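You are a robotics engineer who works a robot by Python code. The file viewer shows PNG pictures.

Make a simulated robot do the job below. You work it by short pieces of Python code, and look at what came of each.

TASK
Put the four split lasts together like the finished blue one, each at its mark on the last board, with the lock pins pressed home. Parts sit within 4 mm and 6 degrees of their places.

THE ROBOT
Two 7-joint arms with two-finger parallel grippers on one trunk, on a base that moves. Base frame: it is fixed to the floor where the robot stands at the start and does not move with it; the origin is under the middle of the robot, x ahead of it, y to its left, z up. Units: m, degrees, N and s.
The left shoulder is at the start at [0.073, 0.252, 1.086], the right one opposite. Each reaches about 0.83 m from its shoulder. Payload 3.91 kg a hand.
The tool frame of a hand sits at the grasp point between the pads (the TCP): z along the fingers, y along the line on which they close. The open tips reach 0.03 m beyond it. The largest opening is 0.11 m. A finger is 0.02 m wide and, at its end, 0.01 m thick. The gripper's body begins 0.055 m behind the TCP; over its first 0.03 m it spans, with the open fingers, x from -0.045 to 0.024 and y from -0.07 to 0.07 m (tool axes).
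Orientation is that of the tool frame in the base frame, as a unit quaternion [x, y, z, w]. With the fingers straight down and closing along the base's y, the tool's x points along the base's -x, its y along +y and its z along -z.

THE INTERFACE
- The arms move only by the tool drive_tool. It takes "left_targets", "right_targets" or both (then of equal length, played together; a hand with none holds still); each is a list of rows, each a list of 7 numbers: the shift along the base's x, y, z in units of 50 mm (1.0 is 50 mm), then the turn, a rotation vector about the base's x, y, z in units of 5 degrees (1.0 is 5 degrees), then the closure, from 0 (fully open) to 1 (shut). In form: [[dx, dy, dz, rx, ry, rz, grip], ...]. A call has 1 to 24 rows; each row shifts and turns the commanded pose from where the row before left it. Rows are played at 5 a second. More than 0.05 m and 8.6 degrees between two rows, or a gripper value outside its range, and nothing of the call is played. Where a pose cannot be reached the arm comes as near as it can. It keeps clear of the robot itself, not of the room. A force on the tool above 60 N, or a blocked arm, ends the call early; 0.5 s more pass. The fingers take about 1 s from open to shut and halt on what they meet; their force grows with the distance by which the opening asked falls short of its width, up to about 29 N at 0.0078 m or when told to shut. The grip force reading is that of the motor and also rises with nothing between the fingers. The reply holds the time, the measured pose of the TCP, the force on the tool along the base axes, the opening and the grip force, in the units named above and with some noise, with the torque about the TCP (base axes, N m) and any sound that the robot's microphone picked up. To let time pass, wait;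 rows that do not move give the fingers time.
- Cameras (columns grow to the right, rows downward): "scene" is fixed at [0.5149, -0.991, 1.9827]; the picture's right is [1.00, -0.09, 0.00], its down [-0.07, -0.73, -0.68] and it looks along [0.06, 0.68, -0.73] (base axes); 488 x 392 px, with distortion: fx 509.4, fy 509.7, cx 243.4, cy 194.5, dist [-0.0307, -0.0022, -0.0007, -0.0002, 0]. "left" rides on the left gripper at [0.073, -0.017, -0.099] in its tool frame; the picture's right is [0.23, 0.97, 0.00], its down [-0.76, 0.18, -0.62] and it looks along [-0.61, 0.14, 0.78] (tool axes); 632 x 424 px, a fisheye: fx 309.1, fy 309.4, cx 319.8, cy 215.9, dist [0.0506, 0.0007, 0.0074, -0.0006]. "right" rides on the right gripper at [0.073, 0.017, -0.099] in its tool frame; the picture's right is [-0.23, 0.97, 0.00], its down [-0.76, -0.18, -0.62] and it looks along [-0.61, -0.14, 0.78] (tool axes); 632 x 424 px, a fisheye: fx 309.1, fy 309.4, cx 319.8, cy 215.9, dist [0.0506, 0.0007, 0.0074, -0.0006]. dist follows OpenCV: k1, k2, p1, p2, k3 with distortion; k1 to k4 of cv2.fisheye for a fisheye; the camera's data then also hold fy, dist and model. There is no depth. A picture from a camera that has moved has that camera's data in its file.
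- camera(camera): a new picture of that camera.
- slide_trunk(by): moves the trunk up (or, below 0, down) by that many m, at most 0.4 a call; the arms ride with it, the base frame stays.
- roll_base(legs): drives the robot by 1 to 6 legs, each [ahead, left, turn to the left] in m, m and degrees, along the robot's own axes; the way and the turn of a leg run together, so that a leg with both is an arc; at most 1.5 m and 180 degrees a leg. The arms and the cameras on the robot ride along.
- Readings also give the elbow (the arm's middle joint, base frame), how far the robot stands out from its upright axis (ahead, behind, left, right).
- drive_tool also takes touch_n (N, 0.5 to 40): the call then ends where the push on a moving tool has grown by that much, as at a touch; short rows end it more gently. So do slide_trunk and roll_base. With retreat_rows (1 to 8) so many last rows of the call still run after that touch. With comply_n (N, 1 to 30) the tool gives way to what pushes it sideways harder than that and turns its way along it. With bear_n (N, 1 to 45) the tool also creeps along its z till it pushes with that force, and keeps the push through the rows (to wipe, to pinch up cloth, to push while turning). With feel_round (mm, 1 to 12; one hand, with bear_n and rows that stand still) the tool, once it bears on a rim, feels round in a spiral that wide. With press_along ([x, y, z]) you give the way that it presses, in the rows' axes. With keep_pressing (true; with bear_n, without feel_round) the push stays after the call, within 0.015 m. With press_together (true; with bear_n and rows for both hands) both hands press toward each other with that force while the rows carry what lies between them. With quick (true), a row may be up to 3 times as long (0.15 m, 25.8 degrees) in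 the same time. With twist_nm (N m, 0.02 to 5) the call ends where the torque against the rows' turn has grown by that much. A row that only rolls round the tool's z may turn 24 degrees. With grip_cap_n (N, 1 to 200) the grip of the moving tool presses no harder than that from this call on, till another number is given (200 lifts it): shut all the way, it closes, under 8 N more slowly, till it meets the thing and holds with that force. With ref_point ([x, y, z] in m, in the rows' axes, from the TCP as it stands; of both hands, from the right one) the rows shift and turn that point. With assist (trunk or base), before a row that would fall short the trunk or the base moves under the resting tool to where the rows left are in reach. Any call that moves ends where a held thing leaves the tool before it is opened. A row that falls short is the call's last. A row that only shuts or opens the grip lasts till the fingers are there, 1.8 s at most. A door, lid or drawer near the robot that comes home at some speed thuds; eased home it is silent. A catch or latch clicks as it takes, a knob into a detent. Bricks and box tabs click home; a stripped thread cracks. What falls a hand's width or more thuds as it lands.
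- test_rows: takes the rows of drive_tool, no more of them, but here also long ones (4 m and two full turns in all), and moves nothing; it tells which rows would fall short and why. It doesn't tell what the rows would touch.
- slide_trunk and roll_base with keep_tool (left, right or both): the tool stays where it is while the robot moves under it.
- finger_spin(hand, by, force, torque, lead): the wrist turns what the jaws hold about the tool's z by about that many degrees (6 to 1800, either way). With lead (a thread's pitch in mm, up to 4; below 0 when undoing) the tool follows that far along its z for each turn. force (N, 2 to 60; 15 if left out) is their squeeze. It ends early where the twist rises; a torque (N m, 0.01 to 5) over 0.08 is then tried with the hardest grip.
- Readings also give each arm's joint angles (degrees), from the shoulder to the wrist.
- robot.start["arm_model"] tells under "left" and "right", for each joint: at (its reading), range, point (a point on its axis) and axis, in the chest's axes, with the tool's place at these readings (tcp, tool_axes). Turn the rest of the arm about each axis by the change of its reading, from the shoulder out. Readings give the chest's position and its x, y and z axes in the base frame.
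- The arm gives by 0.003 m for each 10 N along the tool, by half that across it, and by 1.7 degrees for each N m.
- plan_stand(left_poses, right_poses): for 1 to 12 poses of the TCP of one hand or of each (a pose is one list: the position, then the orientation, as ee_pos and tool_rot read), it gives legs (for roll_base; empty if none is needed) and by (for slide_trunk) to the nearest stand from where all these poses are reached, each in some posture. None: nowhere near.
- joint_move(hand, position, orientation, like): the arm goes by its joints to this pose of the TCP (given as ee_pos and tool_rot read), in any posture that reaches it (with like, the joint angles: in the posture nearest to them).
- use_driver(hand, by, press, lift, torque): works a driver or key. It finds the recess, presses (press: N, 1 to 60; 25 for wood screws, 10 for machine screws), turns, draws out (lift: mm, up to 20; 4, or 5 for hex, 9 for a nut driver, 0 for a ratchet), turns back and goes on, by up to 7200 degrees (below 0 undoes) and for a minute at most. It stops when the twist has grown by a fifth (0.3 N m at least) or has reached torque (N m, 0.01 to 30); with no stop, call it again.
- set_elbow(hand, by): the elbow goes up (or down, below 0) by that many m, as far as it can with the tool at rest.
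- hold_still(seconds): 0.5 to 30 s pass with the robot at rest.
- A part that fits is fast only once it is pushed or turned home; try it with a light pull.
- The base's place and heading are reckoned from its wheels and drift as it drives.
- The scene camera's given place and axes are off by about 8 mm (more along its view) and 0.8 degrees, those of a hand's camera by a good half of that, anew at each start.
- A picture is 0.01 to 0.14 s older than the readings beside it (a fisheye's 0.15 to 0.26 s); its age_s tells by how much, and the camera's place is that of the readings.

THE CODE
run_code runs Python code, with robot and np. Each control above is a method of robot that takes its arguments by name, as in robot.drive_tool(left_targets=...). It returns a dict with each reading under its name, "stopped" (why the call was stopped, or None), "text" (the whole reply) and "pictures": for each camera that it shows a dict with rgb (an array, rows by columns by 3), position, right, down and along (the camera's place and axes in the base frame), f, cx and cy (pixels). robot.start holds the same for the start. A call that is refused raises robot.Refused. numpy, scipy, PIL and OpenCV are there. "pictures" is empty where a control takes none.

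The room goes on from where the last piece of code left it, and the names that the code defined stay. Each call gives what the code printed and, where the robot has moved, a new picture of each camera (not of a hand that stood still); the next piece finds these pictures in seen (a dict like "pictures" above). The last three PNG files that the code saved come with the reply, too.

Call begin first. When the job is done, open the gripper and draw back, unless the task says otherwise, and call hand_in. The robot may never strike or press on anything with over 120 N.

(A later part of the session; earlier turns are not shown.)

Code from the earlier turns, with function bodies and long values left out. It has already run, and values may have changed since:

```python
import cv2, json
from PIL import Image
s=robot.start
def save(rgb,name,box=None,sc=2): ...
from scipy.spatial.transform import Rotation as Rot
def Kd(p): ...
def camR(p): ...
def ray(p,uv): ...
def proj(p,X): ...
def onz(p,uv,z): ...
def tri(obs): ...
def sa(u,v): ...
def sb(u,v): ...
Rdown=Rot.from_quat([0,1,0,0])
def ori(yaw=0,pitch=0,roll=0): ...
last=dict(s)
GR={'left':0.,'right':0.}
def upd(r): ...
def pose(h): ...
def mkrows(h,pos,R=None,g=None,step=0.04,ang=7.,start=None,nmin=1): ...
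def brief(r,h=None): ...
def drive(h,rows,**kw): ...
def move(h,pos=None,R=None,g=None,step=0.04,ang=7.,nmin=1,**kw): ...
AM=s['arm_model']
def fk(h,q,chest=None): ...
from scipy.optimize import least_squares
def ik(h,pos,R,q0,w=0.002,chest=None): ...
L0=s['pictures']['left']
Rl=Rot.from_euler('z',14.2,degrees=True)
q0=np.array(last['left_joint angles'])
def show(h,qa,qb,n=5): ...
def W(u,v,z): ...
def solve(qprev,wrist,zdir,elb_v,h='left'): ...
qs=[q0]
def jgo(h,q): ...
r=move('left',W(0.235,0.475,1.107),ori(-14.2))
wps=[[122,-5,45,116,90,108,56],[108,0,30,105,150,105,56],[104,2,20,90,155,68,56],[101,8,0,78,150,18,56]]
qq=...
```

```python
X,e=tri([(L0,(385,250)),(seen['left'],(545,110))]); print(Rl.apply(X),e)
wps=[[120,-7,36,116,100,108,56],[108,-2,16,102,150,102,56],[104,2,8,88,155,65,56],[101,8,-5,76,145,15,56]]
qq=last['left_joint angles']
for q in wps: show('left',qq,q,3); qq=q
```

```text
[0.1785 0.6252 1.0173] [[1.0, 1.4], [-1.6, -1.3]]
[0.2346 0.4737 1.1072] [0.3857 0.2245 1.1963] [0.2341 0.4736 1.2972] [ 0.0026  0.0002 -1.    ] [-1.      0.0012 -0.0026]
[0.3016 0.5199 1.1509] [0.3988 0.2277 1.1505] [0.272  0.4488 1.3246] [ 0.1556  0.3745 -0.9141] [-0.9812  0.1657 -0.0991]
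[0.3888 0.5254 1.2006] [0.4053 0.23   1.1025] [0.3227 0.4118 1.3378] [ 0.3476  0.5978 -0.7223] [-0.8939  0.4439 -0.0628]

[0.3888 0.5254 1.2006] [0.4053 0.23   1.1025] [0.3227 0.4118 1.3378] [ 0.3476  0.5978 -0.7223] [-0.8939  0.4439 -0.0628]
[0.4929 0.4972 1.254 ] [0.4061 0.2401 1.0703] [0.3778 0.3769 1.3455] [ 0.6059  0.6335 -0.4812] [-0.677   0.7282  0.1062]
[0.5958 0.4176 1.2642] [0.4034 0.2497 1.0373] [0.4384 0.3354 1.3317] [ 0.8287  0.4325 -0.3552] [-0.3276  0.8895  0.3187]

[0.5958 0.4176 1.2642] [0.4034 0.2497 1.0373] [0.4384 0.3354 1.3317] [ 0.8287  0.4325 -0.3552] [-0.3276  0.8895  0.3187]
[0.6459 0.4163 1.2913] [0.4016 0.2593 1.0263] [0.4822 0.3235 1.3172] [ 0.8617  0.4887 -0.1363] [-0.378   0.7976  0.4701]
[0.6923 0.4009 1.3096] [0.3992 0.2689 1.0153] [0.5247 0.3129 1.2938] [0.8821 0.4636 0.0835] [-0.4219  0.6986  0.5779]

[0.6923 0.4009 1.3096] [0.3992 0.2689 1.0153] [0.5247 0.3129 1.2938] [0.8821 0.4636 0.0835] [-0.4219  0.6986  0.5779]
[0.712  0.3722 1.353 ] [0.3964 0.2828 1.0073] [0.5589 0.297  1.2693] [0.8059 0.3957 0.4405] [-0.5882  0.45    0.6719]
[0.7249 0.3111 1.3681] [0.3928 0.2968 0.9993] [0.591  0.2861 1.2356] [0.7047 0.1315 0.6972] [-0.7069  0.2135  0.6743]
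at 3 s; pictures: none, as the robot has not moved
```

```python
r=move('left',g=1.0,nmin=1)
r=upd(robot.roll_base(legs=[[0,-0.06,0]])); print(r['stopped'],r['robot x, y, heading'])
wps=[[120,-8,38,116,100,110,56],[108,-2,16,102,150,102,56],[104,2,8,88,155,65,56],[101,8,-5,76,145,15,56]]
for q in wps:
    try:
        r=jgo('left',q)
        if r['stopped'] or np.abs(np.array(r['left_joint angles'])-q).max()>30: break
    except robot.Refused as e: print('refused',q,e); break
```

```text
None [-0.0127, -0.056, -14.2]
refused [120, -8, 38, 116, 100, 110, 56] it found no way there; nothing moved
at 6 s; pictures: scene, right, left
```

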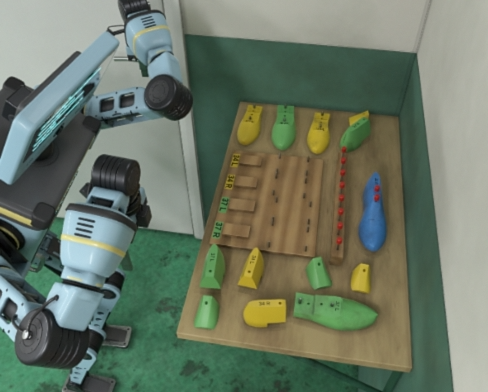

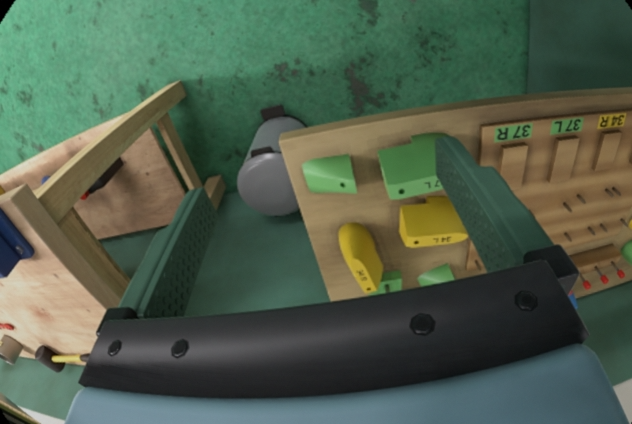

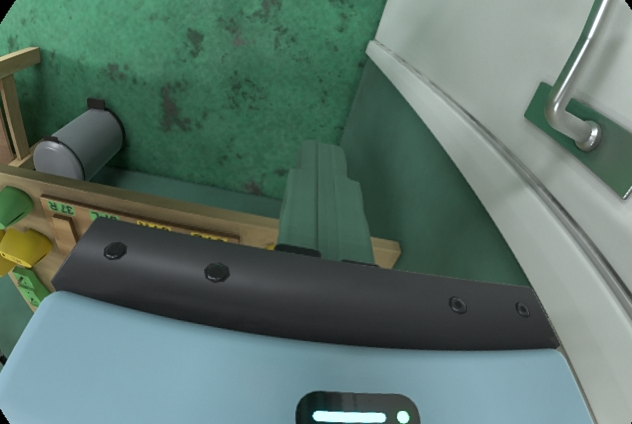

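```python
def jrows(h,qa,qb,n):
    rows=[]; p0,R0_,_=fk(h,qa)
    for a in np.linspace(0,1,n+1)[1:]:
        p,R,_=fk(h,np.array(qa)+(np.array(qb)-np.array(qa))*a)
        rows.append(list((p-p0)/.05)+list(np.degrees((R*R0_.inv()).as_rotvec())/5)+[GR[h]]); p0,R0_=p,R
    return rows
qq=last['left_joint angles']; print(qq)
for q in ([120,-8,38,116,100,110,56],[120,0,38,110,90,90,56],[125,0,50,110,55,80,54],[138,-5,58,110,55,100,54]):
    print(q,robot.test_rows(left_targets=jrows('left',qq,q,8))['text']); show('left',q,q,1)
```

```text
[138.0, -9.4, 58.1, 125.4, 55.0, 106.1, 53.8]
[120, -8, 38, 116, 100, 110, 56] every row is in reach
[0.3961 0.4568 1.1877] [0.4057 0.1635 1.103 ] [0.3272 0.3546 1.3323] [ 0.3625  0.5378 -0.7611] [-0.8797  0.4671 -0.0889]

[120, 0, 38, 110, 90, 90, 56] every row is in reach
[0.331  0.5436 1.223 ] [0.4063 0.21   1.103 ] [0.333  0.3938 1.3399] [-0.0105  0.7883 -0.6152] [-0.9673  0.1478  0.2059]

[125, 0, 50, 110, 55, 80, 54] every row is in reach
[0.2099 0.5374 1.1852] [0.4037 0.2145 1.1276] [0.3132 0.4433 1.3139] [-0.5437  0.4953 -0.6776] [-0.8091 -0.0948  0.5799]

[138, -5, 58, 110, 55, 100, 54] every row is in reach
[0.2541 0.4784 1.1493] [0.3875 0.1878 1.1979] [0.2887 0.4469 1.3334] [-0.1819  0.1661 -0.9692] [-0.9709  0.1255  0.2038]
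at 6 s; pictures: scene
```

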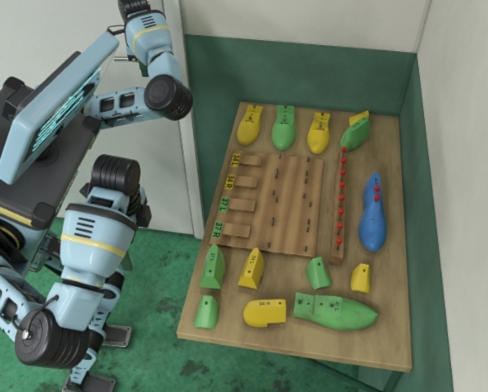

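```python
for q in wps[:2]:
    rows=jrows('left',last['left_joint angles'],q,10)
    t=robot.test_rows(left_targets=rows)['text']; print(t)
    if 'every row' not in t: break
    r=drive('left',rows); brief(r,'left')
    if r['stopped']: break
```

```text
every row is in reach
left t 8.5 pos [0.4967, 0.3454, 1.1843] ypr [-42.1  -5.1  40. ] F [0.3, 0.7, -0.2] T [0.01, 0.0, 0.01] w 0.0001 gf 21.3 q [129.1, -16.8, 48.2, 115.5, 92.2, 97.3, 54.7] elb [0.4103, 0.0164, 1.1398]
every row is in reach
left t 11.1 pos [0.6687, 0.2, 1.2573] ypr [-84.2  18.5  67.8] F [0.4, 0.7, 0.6] T [-0.01, -0.01, -0.04] w 0.0001 gf 21.5 q [111.3, -14.3, 28.6, 102.7, 138.6, 93.2, 44.6] elb [0.4185, 0.0227, 1.061]
at 11 s; pictures: scene, left
```

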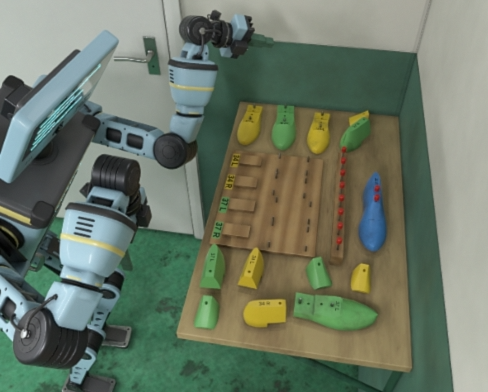

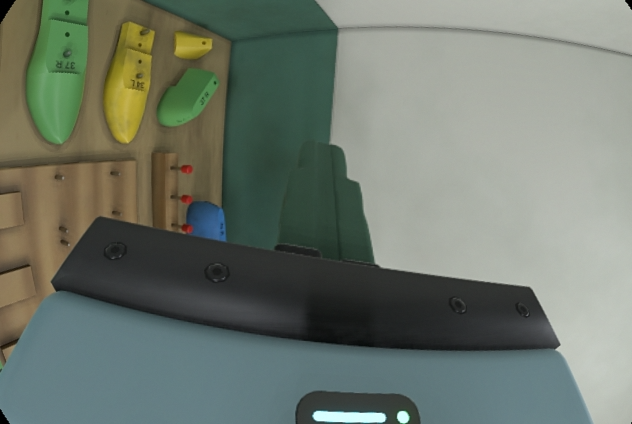

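```python
for q in [[104,2,8,88,150,60,56],[101,10,-10,76,125,0,60],[115,28,-42,90,112,-60,62],[130,43,-70,100,108,-106,66]]:
    try:
        r=jgo('left',q)
        if r['stopped'] or np.abs(np.array(r['left_joint angles'])-q).max()>40: break
    except robot.Refused as e: print('refused',q,e); break
```

```text
left t 12.6 pos [0.7479, 0.1722, 1.3335] ypr [-64.7  36.4 102.6] F [0.6, 0.0, 0.7] T [0.01, -0.01, 0.02] w 0.0001 gf 21.4 q [104.7, -0.5, 10.6, 87.8, 148.8, 58.7, 53.4] elb [0.4371, 0.0906, 1.0199]
refused [101, 10, -10, 76, 125, 0, 60] it found no way there; nothing moved
at 13 s; pictures: scene, left
```

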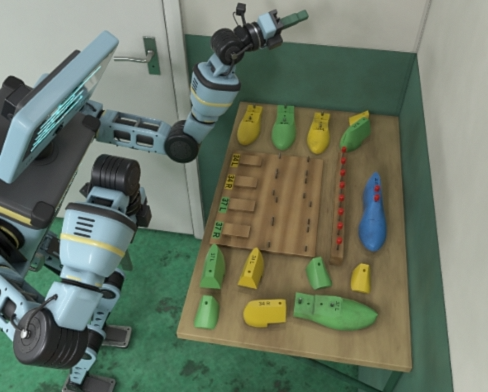

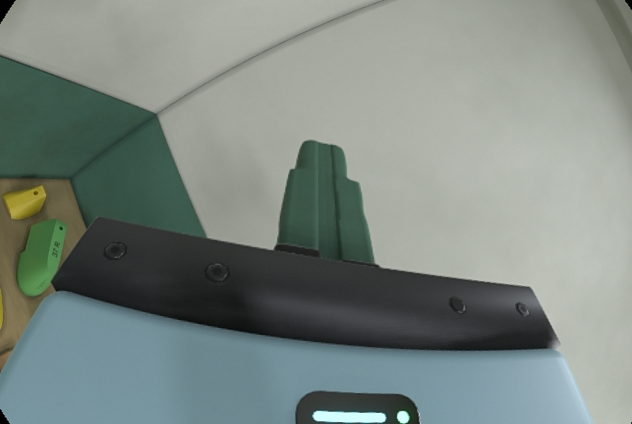

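```python
for q in [[110,18,-28,80,125,-30,60],[115,28,-42,90,112,-60,62],[130,43,-70,100,108,-106,66]]:
    try:
        r=jgo('left',q)
        if r['stopped'] or np.abs(np.array(r['left_joint angles'])-q).max()>40: break
    except robot.Refused as e: print('refused',q,e)
```

```text
left t 15.6 pos [0.5933, -0.1262, 1.395] ypr [  -5.4   10.4 -125.5] F [-0.4, -0.6, -0.4] T [0.04, -0.01, -0.03] w 0.0001 gf 21.4 q [110.2, 17.6, -27.7, 79.7, 124.6, -30.5, 60.1] elb [0.4481, 0.1761, 1.052]
left t 17.1 pos [0.5259, -0.1562, 1.2558] ypr [ -7.7  -7.1 -79.5] F [-0.1, -0.5, -0.1] T [0.02, 0.01, 0.0] w 0.0001 gf 21.7 q [114.7, 28.5, -42.6, 90.5, 112.3, -59.3, 62.0] elb [0.4444, 0.2331, 1.0772]
left t 19.1 pos [0.507, 0.0128, 1.0867] ypr [-11.2   1.3  -9.9] F [0.4, 0.2, 0.2] T [-0.03, -0.04, -0.04] w 0.0001 gf 21.8 q [132.0, 43.3, -73.0, 99.9, 109.1, -104.3, 65.5] elb [0.4148, 0.3097, 1.148]
at 19 s; pictures: scene, left
```

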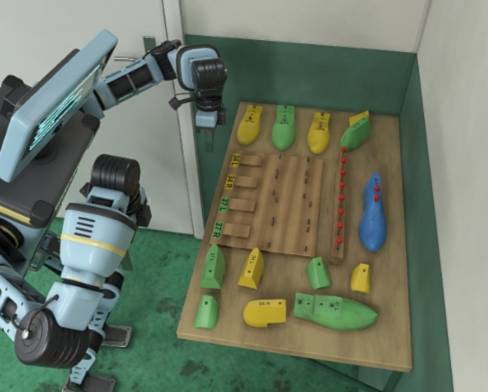

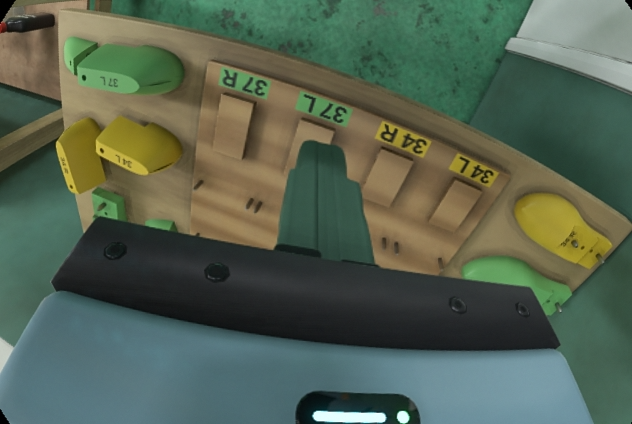

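```python
r=upd(robot.slide_trunk(by=0.10)); print(r['text'])
for h in ('left','right'):
    p,R,pts=fk(h,last[h+'_joint angles']); print(Rl.apply(p),Rl.apply(pts[1]),Rl.apply(pts[3]))
```

```text
time_s: 20.8
left_ee_pos: [0.5072, 0.0122, 1.1848]
left_tool_rot: [0.097, 0.991, -0.085, -0.02]
left_contact_force: [-0.6, -0.3, 0.2]
left_torque: [0.03, -0.01, -0.05]
left_gripper_width: 0.0001
left_gripper_force: 21.3
left_joint angles: [109.7, 36.7, -56.1, 94.3, 98.4, -114.9, 64.1]
left_elbow: [0.4104, 0.2786, 1.2029]
right_ee_pos: [0.3337, -0.3152, 1.2224]
right_tool_rot: [0.125, 0.992, 0.0, -0.002]
right_contact_force: [-1.0, 0.5, 0.4]
right_torque: [0.01, -0.01, 0.01]
right_gripper_width: 0.1102
right_gripper_force: 0.1
right_joint angles: [124.5, 36.4, -66.9, 108.0, -67.8, 115.2, -100.9]
right_elbow: [0.1925, -0.5476, 1.2711]
trunk travel left (down, up): [-0.45, 0.065]
robot x, y, heading: [-0.0128, -0.0562, -14.2]
stands out: [0.542, 0.28, 0.511, 0.5]
chest position: [0.0137, -0.0657, 1.2001]
chest axes: [[0.907, -0.2286, -0.3536], [0.2444, 0.9697, 0.0], [0.3428, -0.0864, 0.9354]]
[0.4892 0.1365 1.187 ] [0.0479 0.1917 1.193 ] [0.3296 0.3708 1.2049]
[ 0.4009 -0.2245  1.2236] [ 0.0483 -0.3123  1.193 ] [ 0.3217 -0.4873  1.2722]
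at 21 s; pictures: scene, right, left
```

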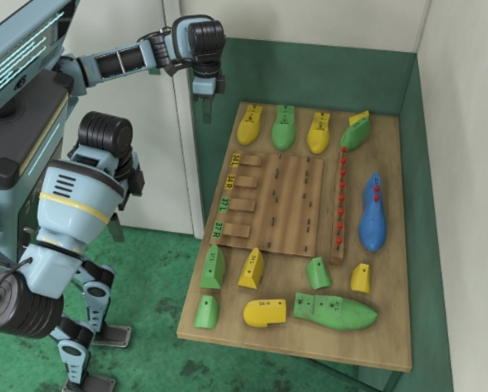

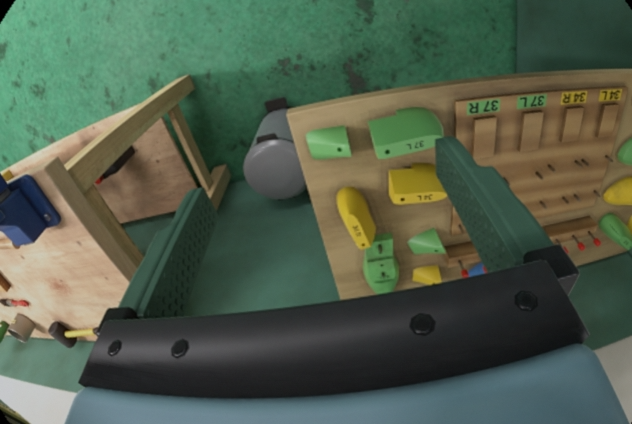

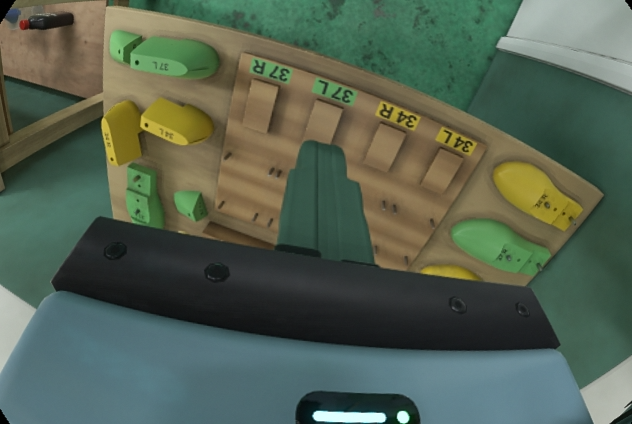

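```python
r=upd(robot.roll_base(legs=[[0.22,0.12,0]])); print(r['text'])
```

```text
time_s: 23.0
left_ee_pos: [0.7465, 0.0823, 1.1847]
left_tool_rot: [0.094, 0.992, -0.085, -0.018]
left_contact_force: [0.6, -0.2, -0.4]
left_torque: [0.03, 0.02, 0.01]
left_gripper_width: 0.0001
left_gripper_force: 21.3
left_joint angles: [109.8, 36.6, -56.2, 94.2, 98.4, -114.9, 64.1]
left_elbow: [0.6463, 0.3448, 1.2064]
right_ee_pos: [0.5746, -0.2458, 1.2233]
right_tool_rot: [0.12, 0.993, 0.0, 0.0]
right_contact_force: [-0.1, -1.0, 0.2]
right_torque: [0.0, -0.01, -0.01]
right_gripper_width: 0.1102
right_gripper_force: 0.0
right_joint angles: [124.6, 36.4, -66.9, 108.1, -67.8, 115.2, -100.8]
right_elbow: [0.434, -0.484, 1.2672]
trunk travel left (down, up): [-0.45, 0.065]
robot x, y, heading: [0.2244, 0.0052, -13.5]
stands out: [0.542, 0.28, 0.511, 0.5]
chest position: [0.2532, 0.0005, 1.1995]
chest axes: [[0.9086, -0.2219, -0.3537], [0.2371, 0.9715, -0.0004], [0.3437, -0.0836, 0.9353]]
at 23 s; pictures: scene, right, left
```

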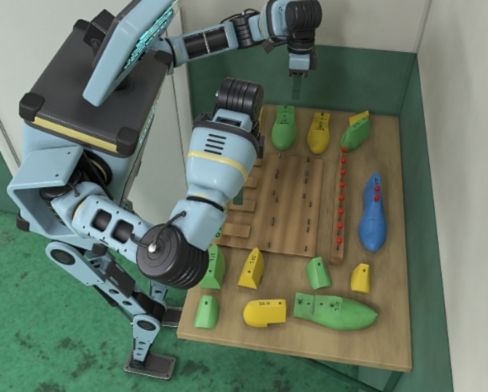

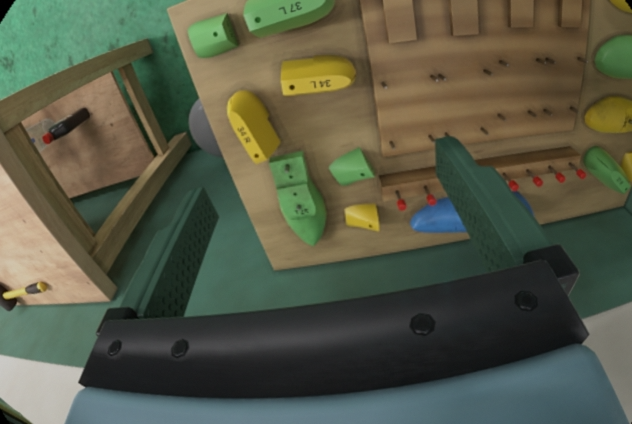

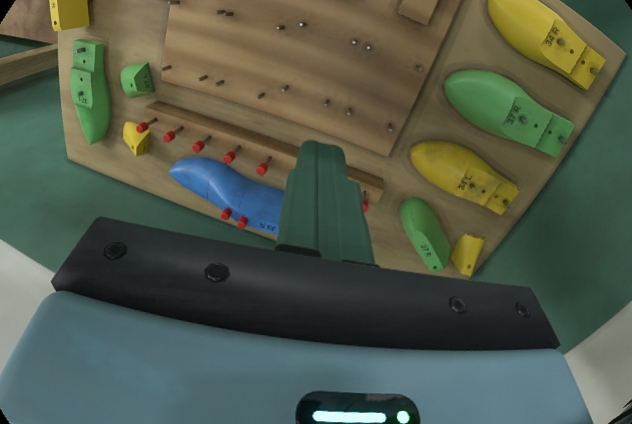

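```python
import time,datetime,pickle
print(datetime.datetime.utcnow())
YAW0=-14.2
def O(yaw=0,pitch=0,roll=0): return ori(YAW0+yaw,pitch,roll)
def U(p): return Rl.apply(p)
PICS=[]
def snap(h,name=None,sc=2,box=None):
    r=upd(robot.camera(camera=h)); p=dict(r['pictures'][h]); p['hand']=h
    if h!='scene': p['tcp']=np.array(r[h+'_ee_pos']); p['quat']=np.array(r[h+'_tool_rot'])
    p['stand']=STAND; PICS.append(p)
    if name: save(p['rgb'],name,box,sc)
    return len(PICS)-1
STAND=0
def br(r,h):
    R=Rot.from_quat(r[h+'_tool_rot']); e=(Rl*R*Rdown.inv()).as_euler('ZYX',degrees=True)
    print(h[0],'uvz',U(r[h+'_ee_pos']).round(4),'ypr',e.round(1),'F',U(r[h+'_contact_force']).round(1),'T',U(r[h+'_torque']).round(2),'w',r[h+'_gripper_width'],'gf',r[h+'_gripper_force'],'q',np.round(r[h+'_joint angles']).astype(int),'elb',U(r[h+'_elbow']).round(2))
    if r['stopped']: print('STOPPED',r['stopped'])
    for l in r['text'].split('\n'):
        k=l.split(':')[0]
        if not (k in s or k=='time_s' or 'joints allow' in l): print('  >>',l)
def go(h,p=None,R=None,g=None,chk=True,quiet=False,**kw):
    rows=mkrows(h,None if p is None else W(*p),R,g,kw.pop('step',0.04),kw.pop('ang',7.),nmin=kw.pop('nmin',1))
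    if chk and len(rows)<=24:
        t=robot.test_rows(**{h+'_targets':[list(map(float,x)) for x in rows]})['text']
        if 'every row' not in t: print('NOT MOVED:',t); raise RuntimeError('reach')
    r=drive(h,rows,**kw)
    if not quiet or r['stopped']: br(r,h)
    return r
r=go('left',(0.66,0.33,1.13),O(0,0),g=0)
r=go('right',(0.68,-0.14,1.04),O(0,10)); print(snap('right','a.png'))
r=go('right',(0.79,-0.14,1.02),O(0,10)); print(snap('right','b.png'))
```

```text
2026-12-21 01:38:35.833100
l uvz [0.6601 0.3305 1.129 ] ypr [-0.  -0.  -0.2] F [-0.3  0.1 -0.1] T [-0.03 -0.03 -0.02] w 0.1099 gf 0.9 q [ 118   53  -76  110  101 -106   58] elb [0.48 0.57 1.23]
r uvz [ 0.6793 -0.1398  1.0381] ypr [ 0.  10.  -0.1] F [0.1 0.  0. ] T [ 0.01 -0.01  0.  ] w 0.1102 gf 0.0 q [ 116   42  -92  101  -77   96 -120] elb [ 0.53 -0.39  1.22]
Traceback (most recent call last):
  File "code24", line 31, in <module>
    r=go('right',(0.68,-0.14,1.04),O(0,10)); print(snap('right','a.png'))
                                                   ~~~~^^^^^^^^^^^^^^^^^
  File "code24", line 10, in snap
    if h!='scene': p['tcp']=np.array(r[h+'_ee_pos']); p['quat']=np.array(r[h+'_tool_rot'])
                                     ~^^^^^^^^^^^^^
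KeyError: 'right_ee_pos'
at 26 s; pictures: scene, right, left
```

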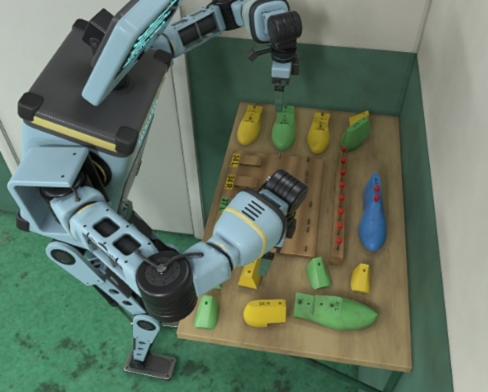

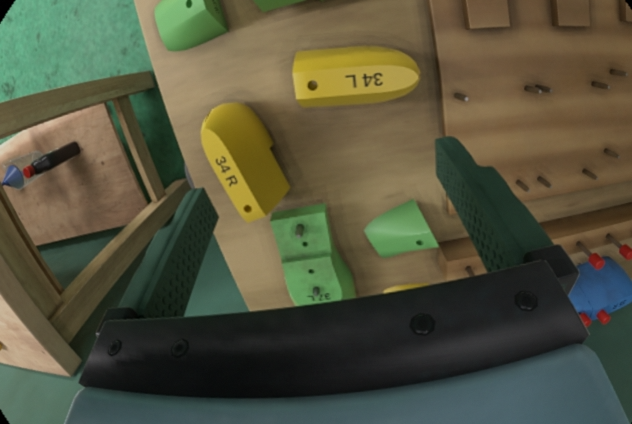

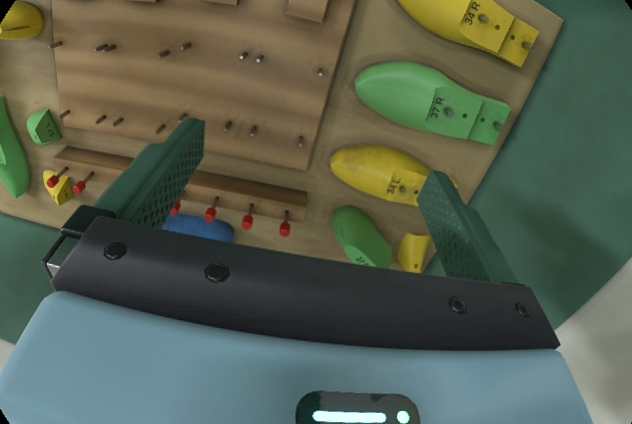

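```python
def snap(h,name=None,sc=2,box=None):
    r=robot.camera(camera=h); p=dict(r['pictures'][h]); p['hand']=h
    if h!='scene': p['tcp']=np.array(last[h+'_ee_pos']); p['quat']=np.array(last[h+'_tool_rot'])
    p['stand']=STAND; PICS.append(p)
    if name: save(p['rgb'],name,box,sc)
    return len(PICS)-1
print(snap('left'),snap('right'))
r=go('right',(0.80,-0.13,1.0),O(0,15)); print(snap('right','a.png'))
r=go('right',(0.72,-0.13,1.02),O(-60,10)); print(snap('right','b.png'))
```

```text
0 1
r uvz [ 0.7995 -0.1318  0.9998] ypr [-0.  15.2  0.1] F [-0.1  0.3  0.5] T [ 0.02 -0.01  0.  ] w 0.1102 gf 0.0 q [ 111   23  -93   59  -79  100 -143] elb [ 0.58 -0.29  1.19]
2
r uvz [ 0.7228 -0.1305  1.0215] ypr [-60.3   9.9   0.1] F [-0.8 -0.1  0. ] T [ 0.01 -0.01  0.01] w 0.1102 gf 0.0 q [116  42 -95  96 -77  84 -67] elb [ 0.53 -0.39  1.22]
3
at 29 s; pictures: scene, right, a.png, b.png
```

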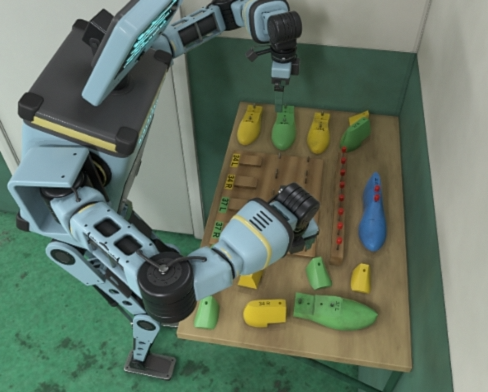

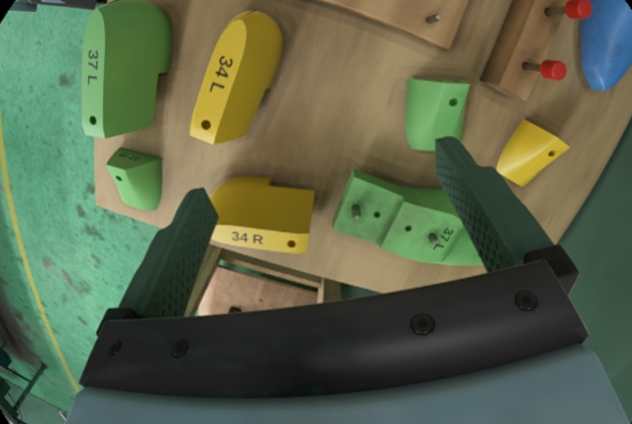

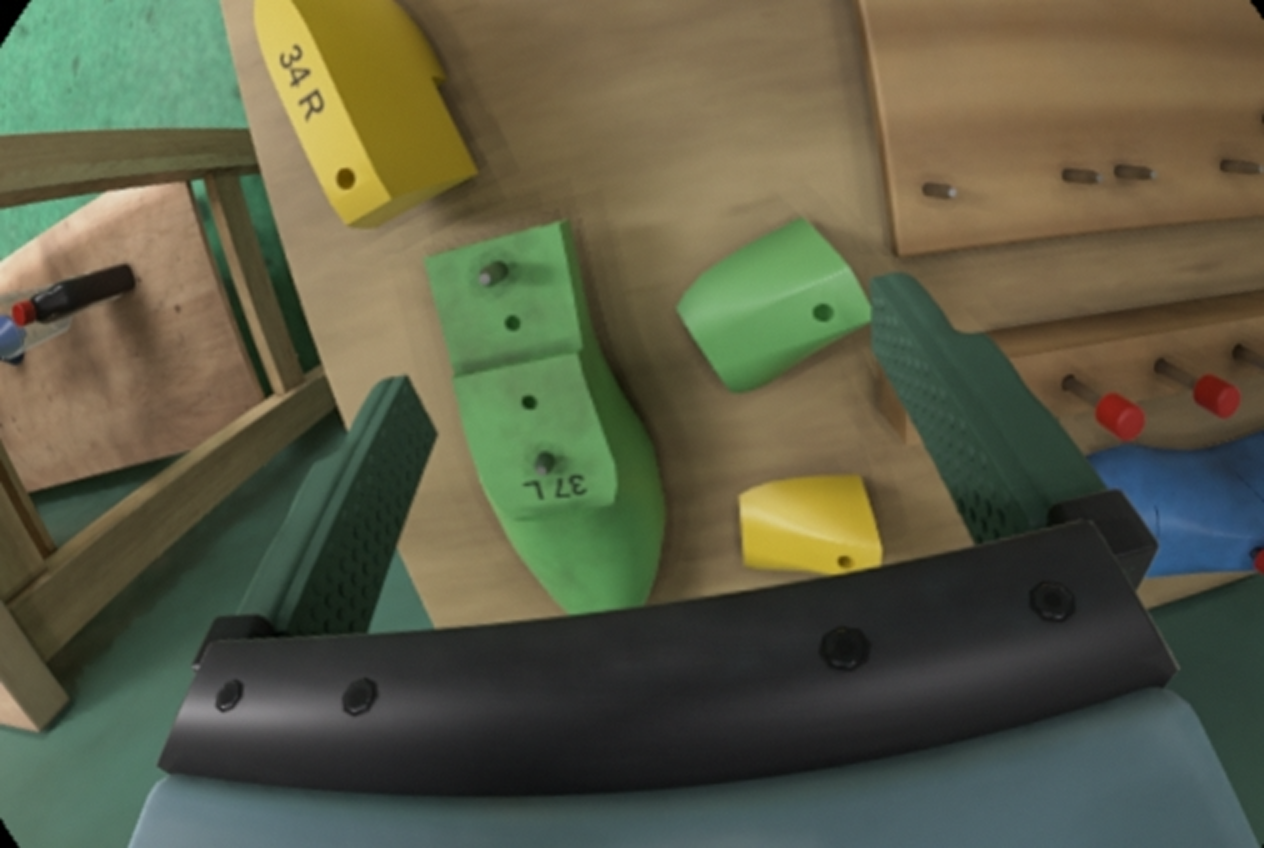

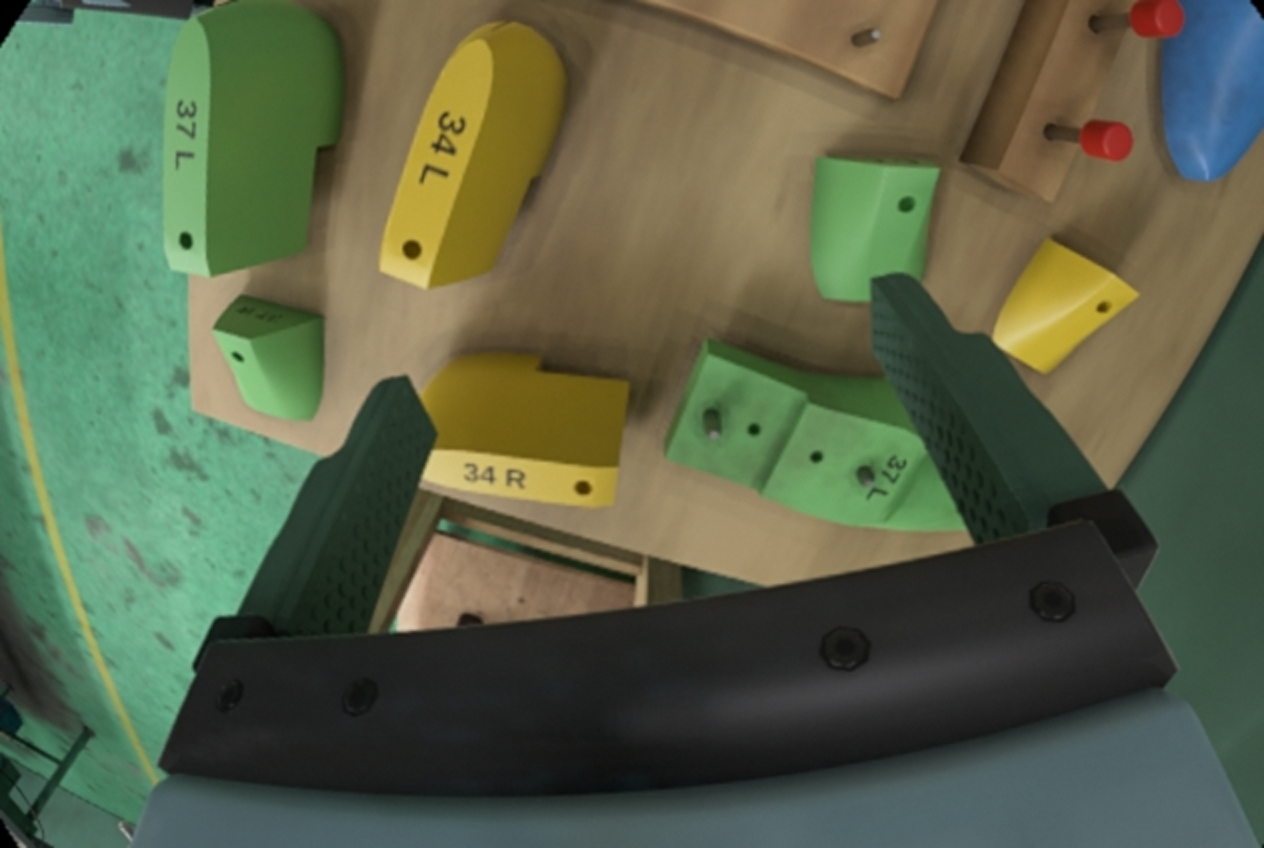

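```python
def sheet(ids,name,cols=2,sc=1):
    ims=[cv2.putText(cv2.resize(PICS[i]['rgb'],None,fx=sc,fy=sc,interpolation=cv2.INTER_CUBIC).copy(),str(i),(20,int(400*sc)),0,1,(255,0,0),2) for i in ids]
    while len(ims)%cols: ims.append(np.zeros_like(ims[0]))
    Image.fromarray(np.vstack([np.hstack(ims[i:i+cols]) for i in range(0,len(ims),cols)])).save(name)
ids=[]
for p,R in [((0.72,-0.17,1.02),O(-90,20)),((0.62,-0.19,1.02),O(-100,15)),((0.66,-0.15,1.03),O(-150,10)),((0.62,-0.12,1.03),O(-185,10)),((0.78,-0.18,1.01),O(-130,5)),((0.80,-0.10,1.0),O(-90,15))]:
    try:
        go('right',p,R); ids.append(snap('right'))
    except RuntimeError: pass
sheet(ids,'a.png')
```

```text
r uvz [ 0.7198 -0.1681  1.0206] ypr [-89.8  19.9  -0.1] F [-0.6  0.  -0.1] T [ 0.   -0.01 -0.02] w 0.1102 gf 0.1 q [113  54 -92 100 -74  75 -45] elb [ 0.49 -0.43  1.2 ]
r uvz [ 0.6169 -0.1889  1.0216] ypr [-99.9  15.1   0.5] F [0.4 0.7 0.7] T [ 0.03  0.01 -0.02] w 0.1102 gf 0.1 q [116  68 -94 125 -83  76 -22] elb [ 0.42 -0.49  1.21]
r uvz [ 0.6612 -0.1506  1.0276] ypr [-150.4    9.9   -0.7] F [0.5 1.  0.9] T [-0.03  0.02  0.  ] w 0.1102 gf 0.0 q [120  54 -96 121 -91  80  38] elb [ 0.48 -0.44  1.22]
r uvz [ 0.6206 -0.1204  1.0314] ypr [175.   10.2   0.3] F [-0.1  0.1  0.1] T [-0.02 -0.03  0.  ] w 0.1102 gf 0.1 q [123  48 -98 129 -94  85  86] elb [ 0.51 -0.41  1.24]
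r uvz [ 0.7792 -0.1784  1.0086] ypr [-129.4    4.9    0.1] F [0.9 0.3 0.3] T [ 0.01  0.02 -0.01] w 0.1102 gf 0.1 q [116  42 -97  88 -85  82  -5] elb [ 0.53 -0.39  1.21]
r uvz [ 0.7991 -0.0995  1.0008] ypr [-90.5  14.9  -0.4] F [ 0.3  0.7 -0.2] T [0.03 0.02 0.02] w 0.1102 gf 0.1 q [111  33 -92  78 -79  78 -46] elb [ 0.56 -0.34  1.19]
at 39 s; pictures: scene, right, a.png
```

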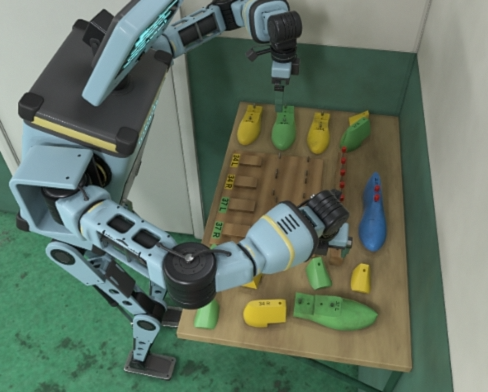

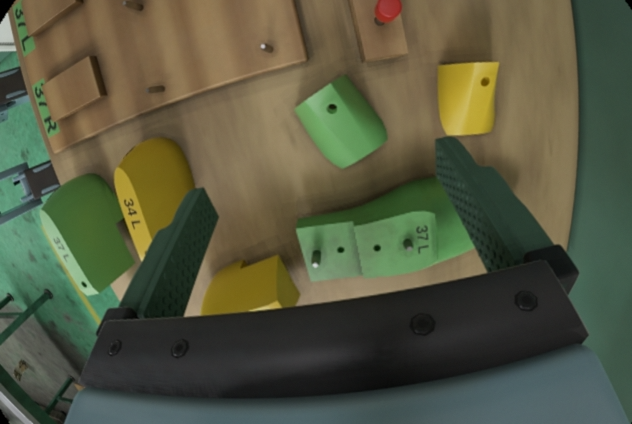

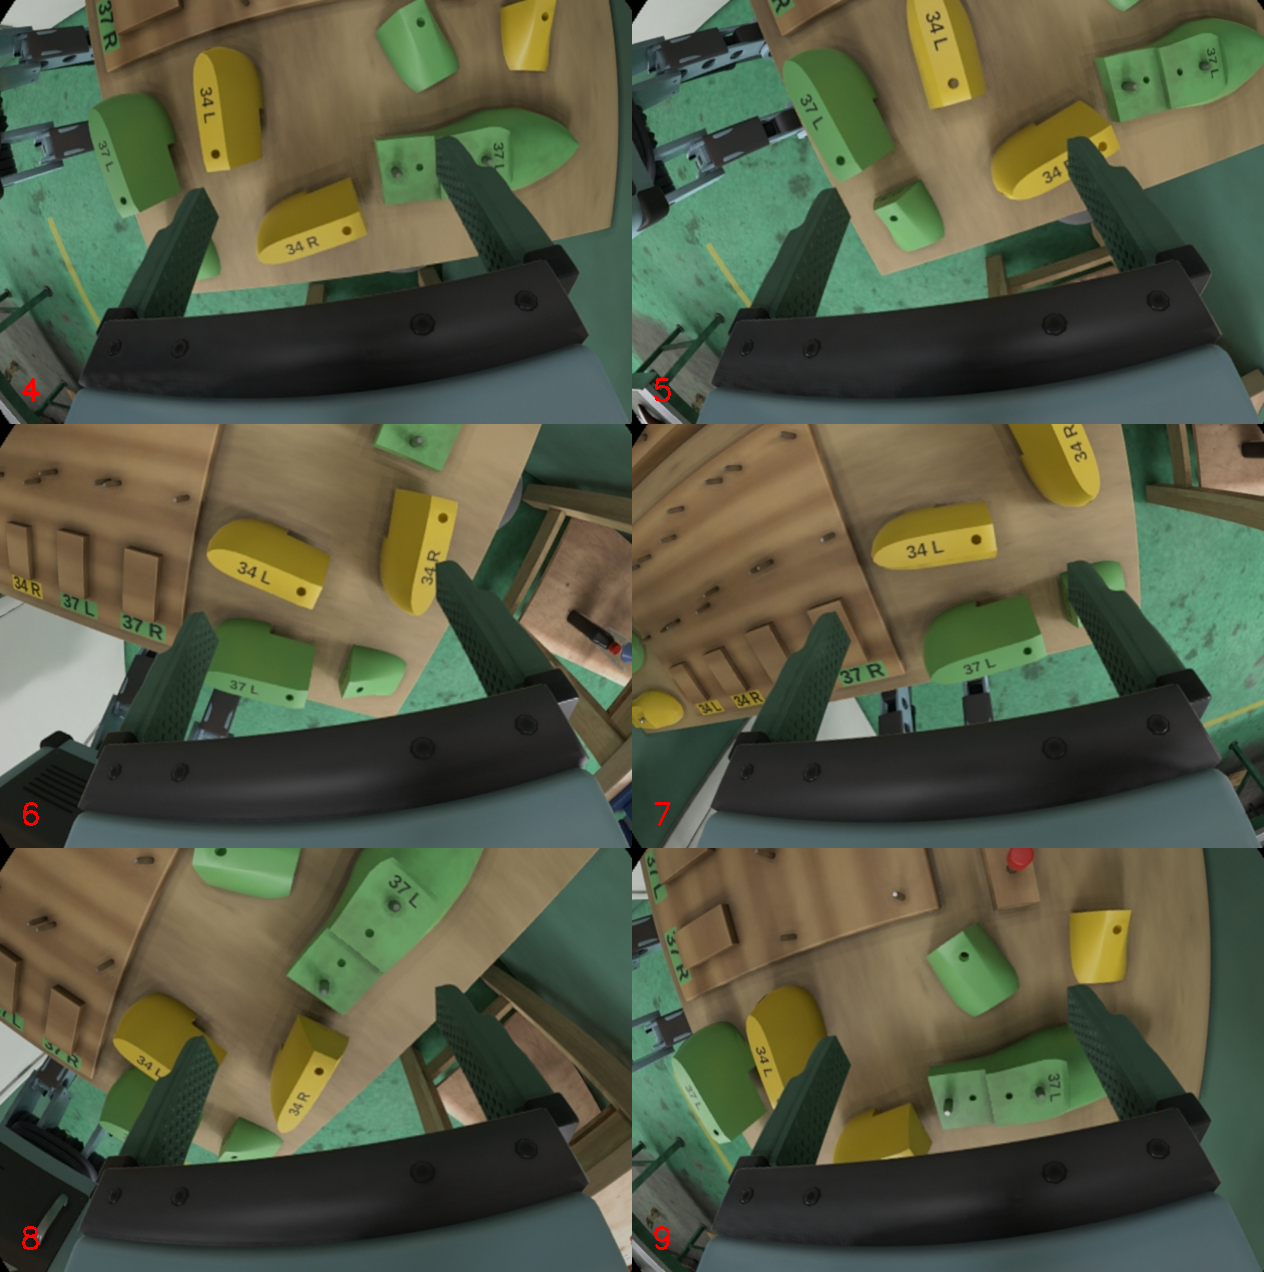

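```python
def blob(i,uv,r=7,dark=True):
    im=PICS[i]['rgb'].astype(float); g=im[...,1] if dark else -im[...,1]
    u,v=uv
    for it in range(3):
        x0,y0=int(round(u)),int(round(v))
        xs=slice(max(0,x0-r),x0+r+1); ys=slice(max(0,y0-r),y0+r+1)
        pt=g[ys,xs]; Y,X=np.mgrid[ys.start:ys.start+pt.shape[0],xs.start:xs.start+pt.shape[1]]
        d=np.hypot(X-u,Y-v); ring=(d>r-1.5)&(d<=r+.5)
        bg=np.percentile(pt[ring],40); mn=pt[d<r-1.5].min()
        w=np.clip((bg-pt)/(bg-mn+1e-6)*2.5-0.6,0,1)*(d<r-.5)
        if w.sum()<1e-6: return None
        u,v=(w*X).sum()/w.sum(),(w*Y).sum()/w.sum()
    return (u,v)
OBS={'h34L':{1:(312,85),3:(206,124),4:(215,154),5:(321,84),6:(300,168),7:(344,115)},
'h34R':{1:(248,208),2:(173,89),3:(291,244),4:(347,230),6:(443,94),8:(327,208)},
'h37L':{3:(93,120),4:(124,201),5:(209,160),6:(290,274),7:(395,227)},
'cA':{3:(118,178),5:(262,218),6:(359,262)},
'cB':{1:(419,242),2:(411,156),3:(453,102),4:(421,22),9:(332,108)},
'cC':{2:(422,281),3:(551,153),4:(545,17),9:(485,82)},
'f37Lr':{1:(304,244),2:(256,161),3:(377,215),4:(420,167),5:(514,80),8:(341,115),9:(340,250)},
'f37Lf':{1:(311,271),2:(264,201),3:(408,228),5:(548,72),8:(369,85),9:(377,248)}}
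for k in OBS:
    for i in OBS[k]: OBS[k][i]=blob(i,OBS[k][i],6 if k[0]!='h' else 7)
CAL={'left':np.zeros(6),'right':np.zeros(6),'scene':np.zeros(6)}
def cam(i,cal=None):
    p=dict(PICS[i]) if not isinstance(i,dict) else dict(i); c=(CAL if cal is None else cal)[p['hand']]
    R=camR(p); pos=p['position']+R@c[:3]; R2=R@Rot.from_rotvec(c[3:]).as_matrix()
    M=Rl.as_matrix(); pos=M@pos; R2=M@R2
    p['position']=pos; p['right'],p['down'],p['along']=R2.T; return p   # in the uvz frame
def T3(d): return tri([(cam(i),np.array(uv)) for i,uv in d.items()])
def bundle(OBS,hands):
    keys=list(OBS); X0=np.array([T3(OBS[k])[0] for k in keys]); nh=len(hands)
    ids=sorted({i for k in keys for i in OBS[k]})
    def f(x):
        cal=dict(CAL)
        for j,h in enumerate(hands): cal[h]=x[6*j:6*j+6]
        X=x[6*nh:].reshape(-1,3); cs={i:cam(i,cal) for i in ids}; res=[]
        for j,k in enumerate(keys):
            for i,uv in OBS[k].items(): res+=list(proj(cs[i],X[j])[0]-uv)
        for j in range(nh): res+=list(x[6*j:6*j+3]/0.005*0.5)+list(x[6*j+3:6*j+6]/0.009*0.5)
        return np.array(res)
    o=least_squares(f,np.r_[np.concatenate([CAL[h] for h in hands]),X0.ravel()],loss='soft_l1',x_scale=0.001)
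    for j,h in enumerate(hands): CAL[h]=o.x[6*j:6*j+6]; print(h,CAL[h][:3]*1000,np.degrees(CAL[h][3:]))
    print('rms',np.sqrt(np.mean(o.fun**2)))
for k in OBS: print(k,*T3(OBS[k]))
bundle(OBS,['right'])
for k in OBS: print(k,*T3(OBS[k]))
```

```text
h34L [ 0.6366 -0.1405  0.924 ] [[1.0, -5.4], [-0.6, 0.2], [-1.8, -1.3], [4.7, -2.8], [1.0, 1.6], [2.0, -4.1]]
h34R [ 0.7248 -0.2238  0.9093] [[-1.4, -5.7], [2.8, -0.4], [5.1, -2.2], [4.7, -1.8], [3.3, -3.8], [-1.8, 11.3]]
h37L [ 0.5378 -0.1564  0.9254] [[-0.3, -1.8], [-1.2, -1.7], [0.9, -1.9], [1.4, 1.6], [2.8, -1.6]]
cA [ 0.5385 -0.2254  0.8868] [[0.1, -1.0], [0.7, -1.1], [1.1, 1.4]]
cB [ 0.8099 -0.0728  0.891 ] [[0.9, -0.8], [0.1, -3.1], [1.6, -0.3], [-0.1, -1.0], [3.3, 3.6]]
cC [ 0.9273 -0.0735  0.8851] [[-0.4, -2.2], [1.9, -1.6], [-1.1, -0.9], [3.0, 3.9]]
f37Lr [ 0.7906 -0.189   0.8831] [[-0.2, -2.5], [-0.7, -4.4], [2.0, -0.4], [0.2, -1.2], [3.3, -0.9], [1.6, 1.3], [1.4, 1.0]]
f37Lf [ 0.8216 -0.1894  0.8901] [[0.1, -2.1], [-0.5, -4.1], [2.4, -0.9], [2.9, -1.2], [1.9, 1.7], [1.3, 1.1]]
right [ 0.0515 -1.8563 -0.9147] [ 0.038   0.5452 -0.2301]
rms 1.9833079530697624
h34L [ 0.6366 -0.1404  0.9173] [[-0.5, -3.0], [0.5, 0.5], [-0.9, -0.4], [2.7, 0.5], [-1.0, 1.3], [-1.1, -2.4]]
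h34R [ 0.7263 -0.2246  0.9045] [[-3.1, -4.4], [3.5, 4.0], [4.1, -2.0], [3.4, -0.9], [0.1, -2.4], [-2.8, 9.8]]
h37L [ 0.5365 -0.1576  0.9199] [[0.4, -0.7], [-0.6, -0.4], [0.5, 0.8], [-0.1, 1.1], [-0.1, -1.2]]
cA [ 0.5383 -0.2277  0.8809] [[0.7, -0.1], [0.2, 0.4], [-0.5, 0.5]]
cB [ 0.8114 -0.0695  0.8875] [[-0.2, 0.2], [0.5, 0.4], [0.3, -0.6], [-2.2, -0.6], [1.9, 1.5]]
cC [ 0.93   -0.0698  0.8834] [[-0.3, 0.7], [1.2, -1.1], [-2.7, -0.6], [1.9, 2.4]]
f37Lr [ 0.7929 -0.1875  0.8806] [[-1.2, -0.4], [0.1, -0.3], [1.3, 0.1], [-1.2, -0.9], [0.8, 0.5], [-0.7, -0.0], [0.4, -0.0]]
f37Lf [ 0.824  -0.1877  0.8879] [[-0.9, -0.3], [0.2, -0.4], [1.5, -0.4], [0.2, 0.2], [-0.6, 0.6], [0.1, 0.1]]
at 39 s; pictures: none, as the robot has not moved
```

```python
def crops(items,name,r=16,sc=5,cols=8):
    ims=[]
    for i,uv,lab,*ex in items:
        x0,y0=int(round(uv[0]))-r,int(round(uv[1]))-r
        im=cv2.copyMakeBorder(PICS[i]['rgb'],100,100,100,100,cv2.BORDER_CONSTANT)[y0+100:y0+100+2*r+1,x0+100:x0+100+2*r+1]
        im=cv2.resize(im,None,fx=sc,fy=sc,interpolation=cv2.INTER_CUBIC).copy()
        for q,col in [(uv,(255,0,0))]+[(e,(0,0,255)) for e in ex]:
            cv2.drawMarker(im,(int(round((q[0]-x0+.5)*sc-.5)),int(round((q[1]-y0+.5)*sc-.5))),col,cv2.MARKER_CROSS,7,1)
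        cv2.putText(im,f'{lab} {i}',(2,12),0,.45,(255,255,255),1); ims.append(im)
    while len(ims)%cols: ims.append(np.zeros_like(ims[0]))
    Image.fromarray(np.vstack([np.hstack(ims[i:i+cols]) for i in range(0,len(ims),cols)])).save(name)
crops([(i,uv,k,proj(cam(i),T3(OBS[k])[0])[0]) for k in OBS for i,uv in OBS[k].items()],'a.png')
r=upd(robot.hold_still(seconds=0.6)); br(r,'right'); j=snap('right')
for k in ('cB','cC','f37Lr','f37Lf'): print(k,np.array(blob(j,OBS[k][9],6))-OBS[k][9],proj(cam(j),T3(OBS[k])[0])[0]-blob(j,OBS[k][9],6))
print(PICS[j]['position']-PICS[9]['position'],PICS[j]['along']-PICS[9]['along'])
```

```text
r uvz [ 0.7993 -0.1     1.0009] ypr [-90.5  14.9  -0.1] F [ 0.4 -0.1  0.1] T [-0.03  0.01  0.  ] w 0.1102 gf 0.0 q [111  33 -92  78 -79  78 -46] elb [ 0.56 -0.34  1.19]
  >> left_mean force: [0.03, 0.25, -0.08]
  >> right_mean force: [-0.36, 0.05, 0.02]
cB [-0.0761  3.2734] [ 1.081 -2.698]
cC [0.0906 3.9316] [ 1.0073 -2.8335]
f37Lr [-0.8837  2.6002] [ 0.8437 -3.3059]
f37Lf [-0.9231  2.8777] [ 0.6062 -3.6202]
[-0.0001 -0.0008  0.    ] [ 0.0008  0.     -0.0002]
at 39 s; pictures: scene, a.png
```

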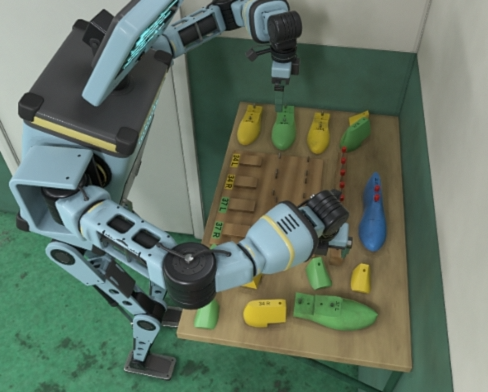

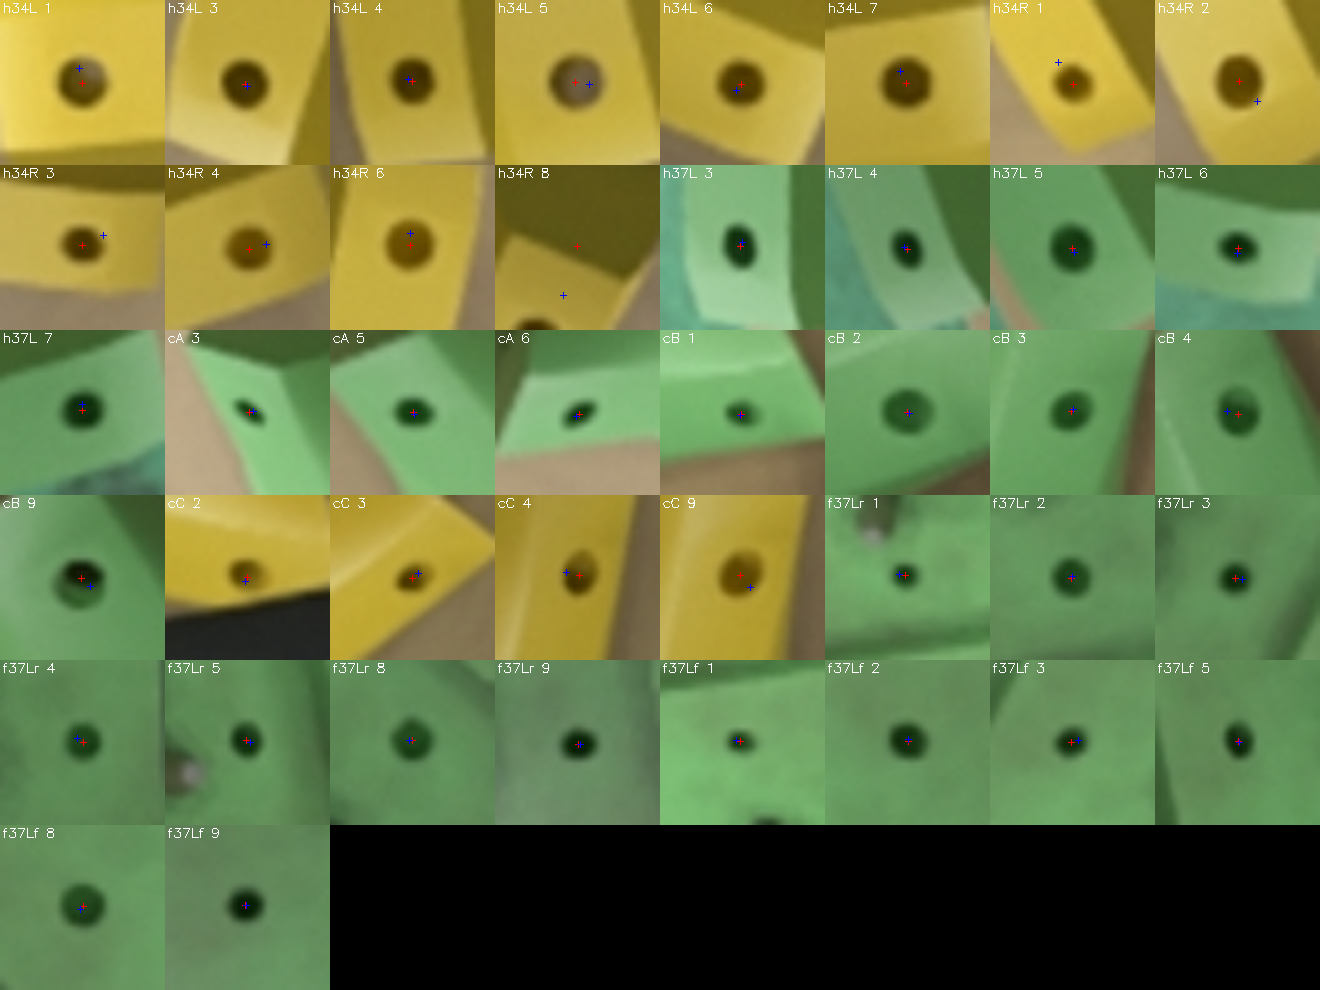

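```python
LM={k:T3({i:uv for i,uv in OBS[k].items() if not(k=='h34R' and i==8)})[0] for k in OBS}
def look(h,p=None,R=None,name=None,sc=2,box=None,wait=0.8,**kw):
    if p is not None or R is not None: go(h,p,R,quiet=True,**kw)
    upd(robot.hold_still(seconds=wait)); return snap(h,name,sc,box)
ids=[j]
for p,R in [((0.88,-0.10,0.99),O(-90,10)),((0.78,-0.18,1.01),O(-130,5)),((0.75,-0.14,1.01),O(-185,5)),((0.62,-0.14,1.02),O(-185,10)),((0.62,-0.19,1.02),O(-100,15)),((0.55,-0.2,1.0),O(-90,10)),((0.72,-0.17,1.02),O(-90,20)),((0.72,-0.13,1.02),O(-50,10)),((0.60,-0.16,1.03),O(0,15)),((0.70,-0.17,1.02),O(10,15)),((0.80,-0.13,1.0),O(0,15))]:
    try: ids.append(look('right',p,R))
    except RuntimeError: pass
print(ids); sheet(ids[:6],'a.png'); sheet(ids[6:],'b.png')
```

```text
[10, 11, 12, 13, 14, 15, 16, 17, 18, 19, 20, 21]
at 65 s; pictures: scene, right, a.png, b.png
```

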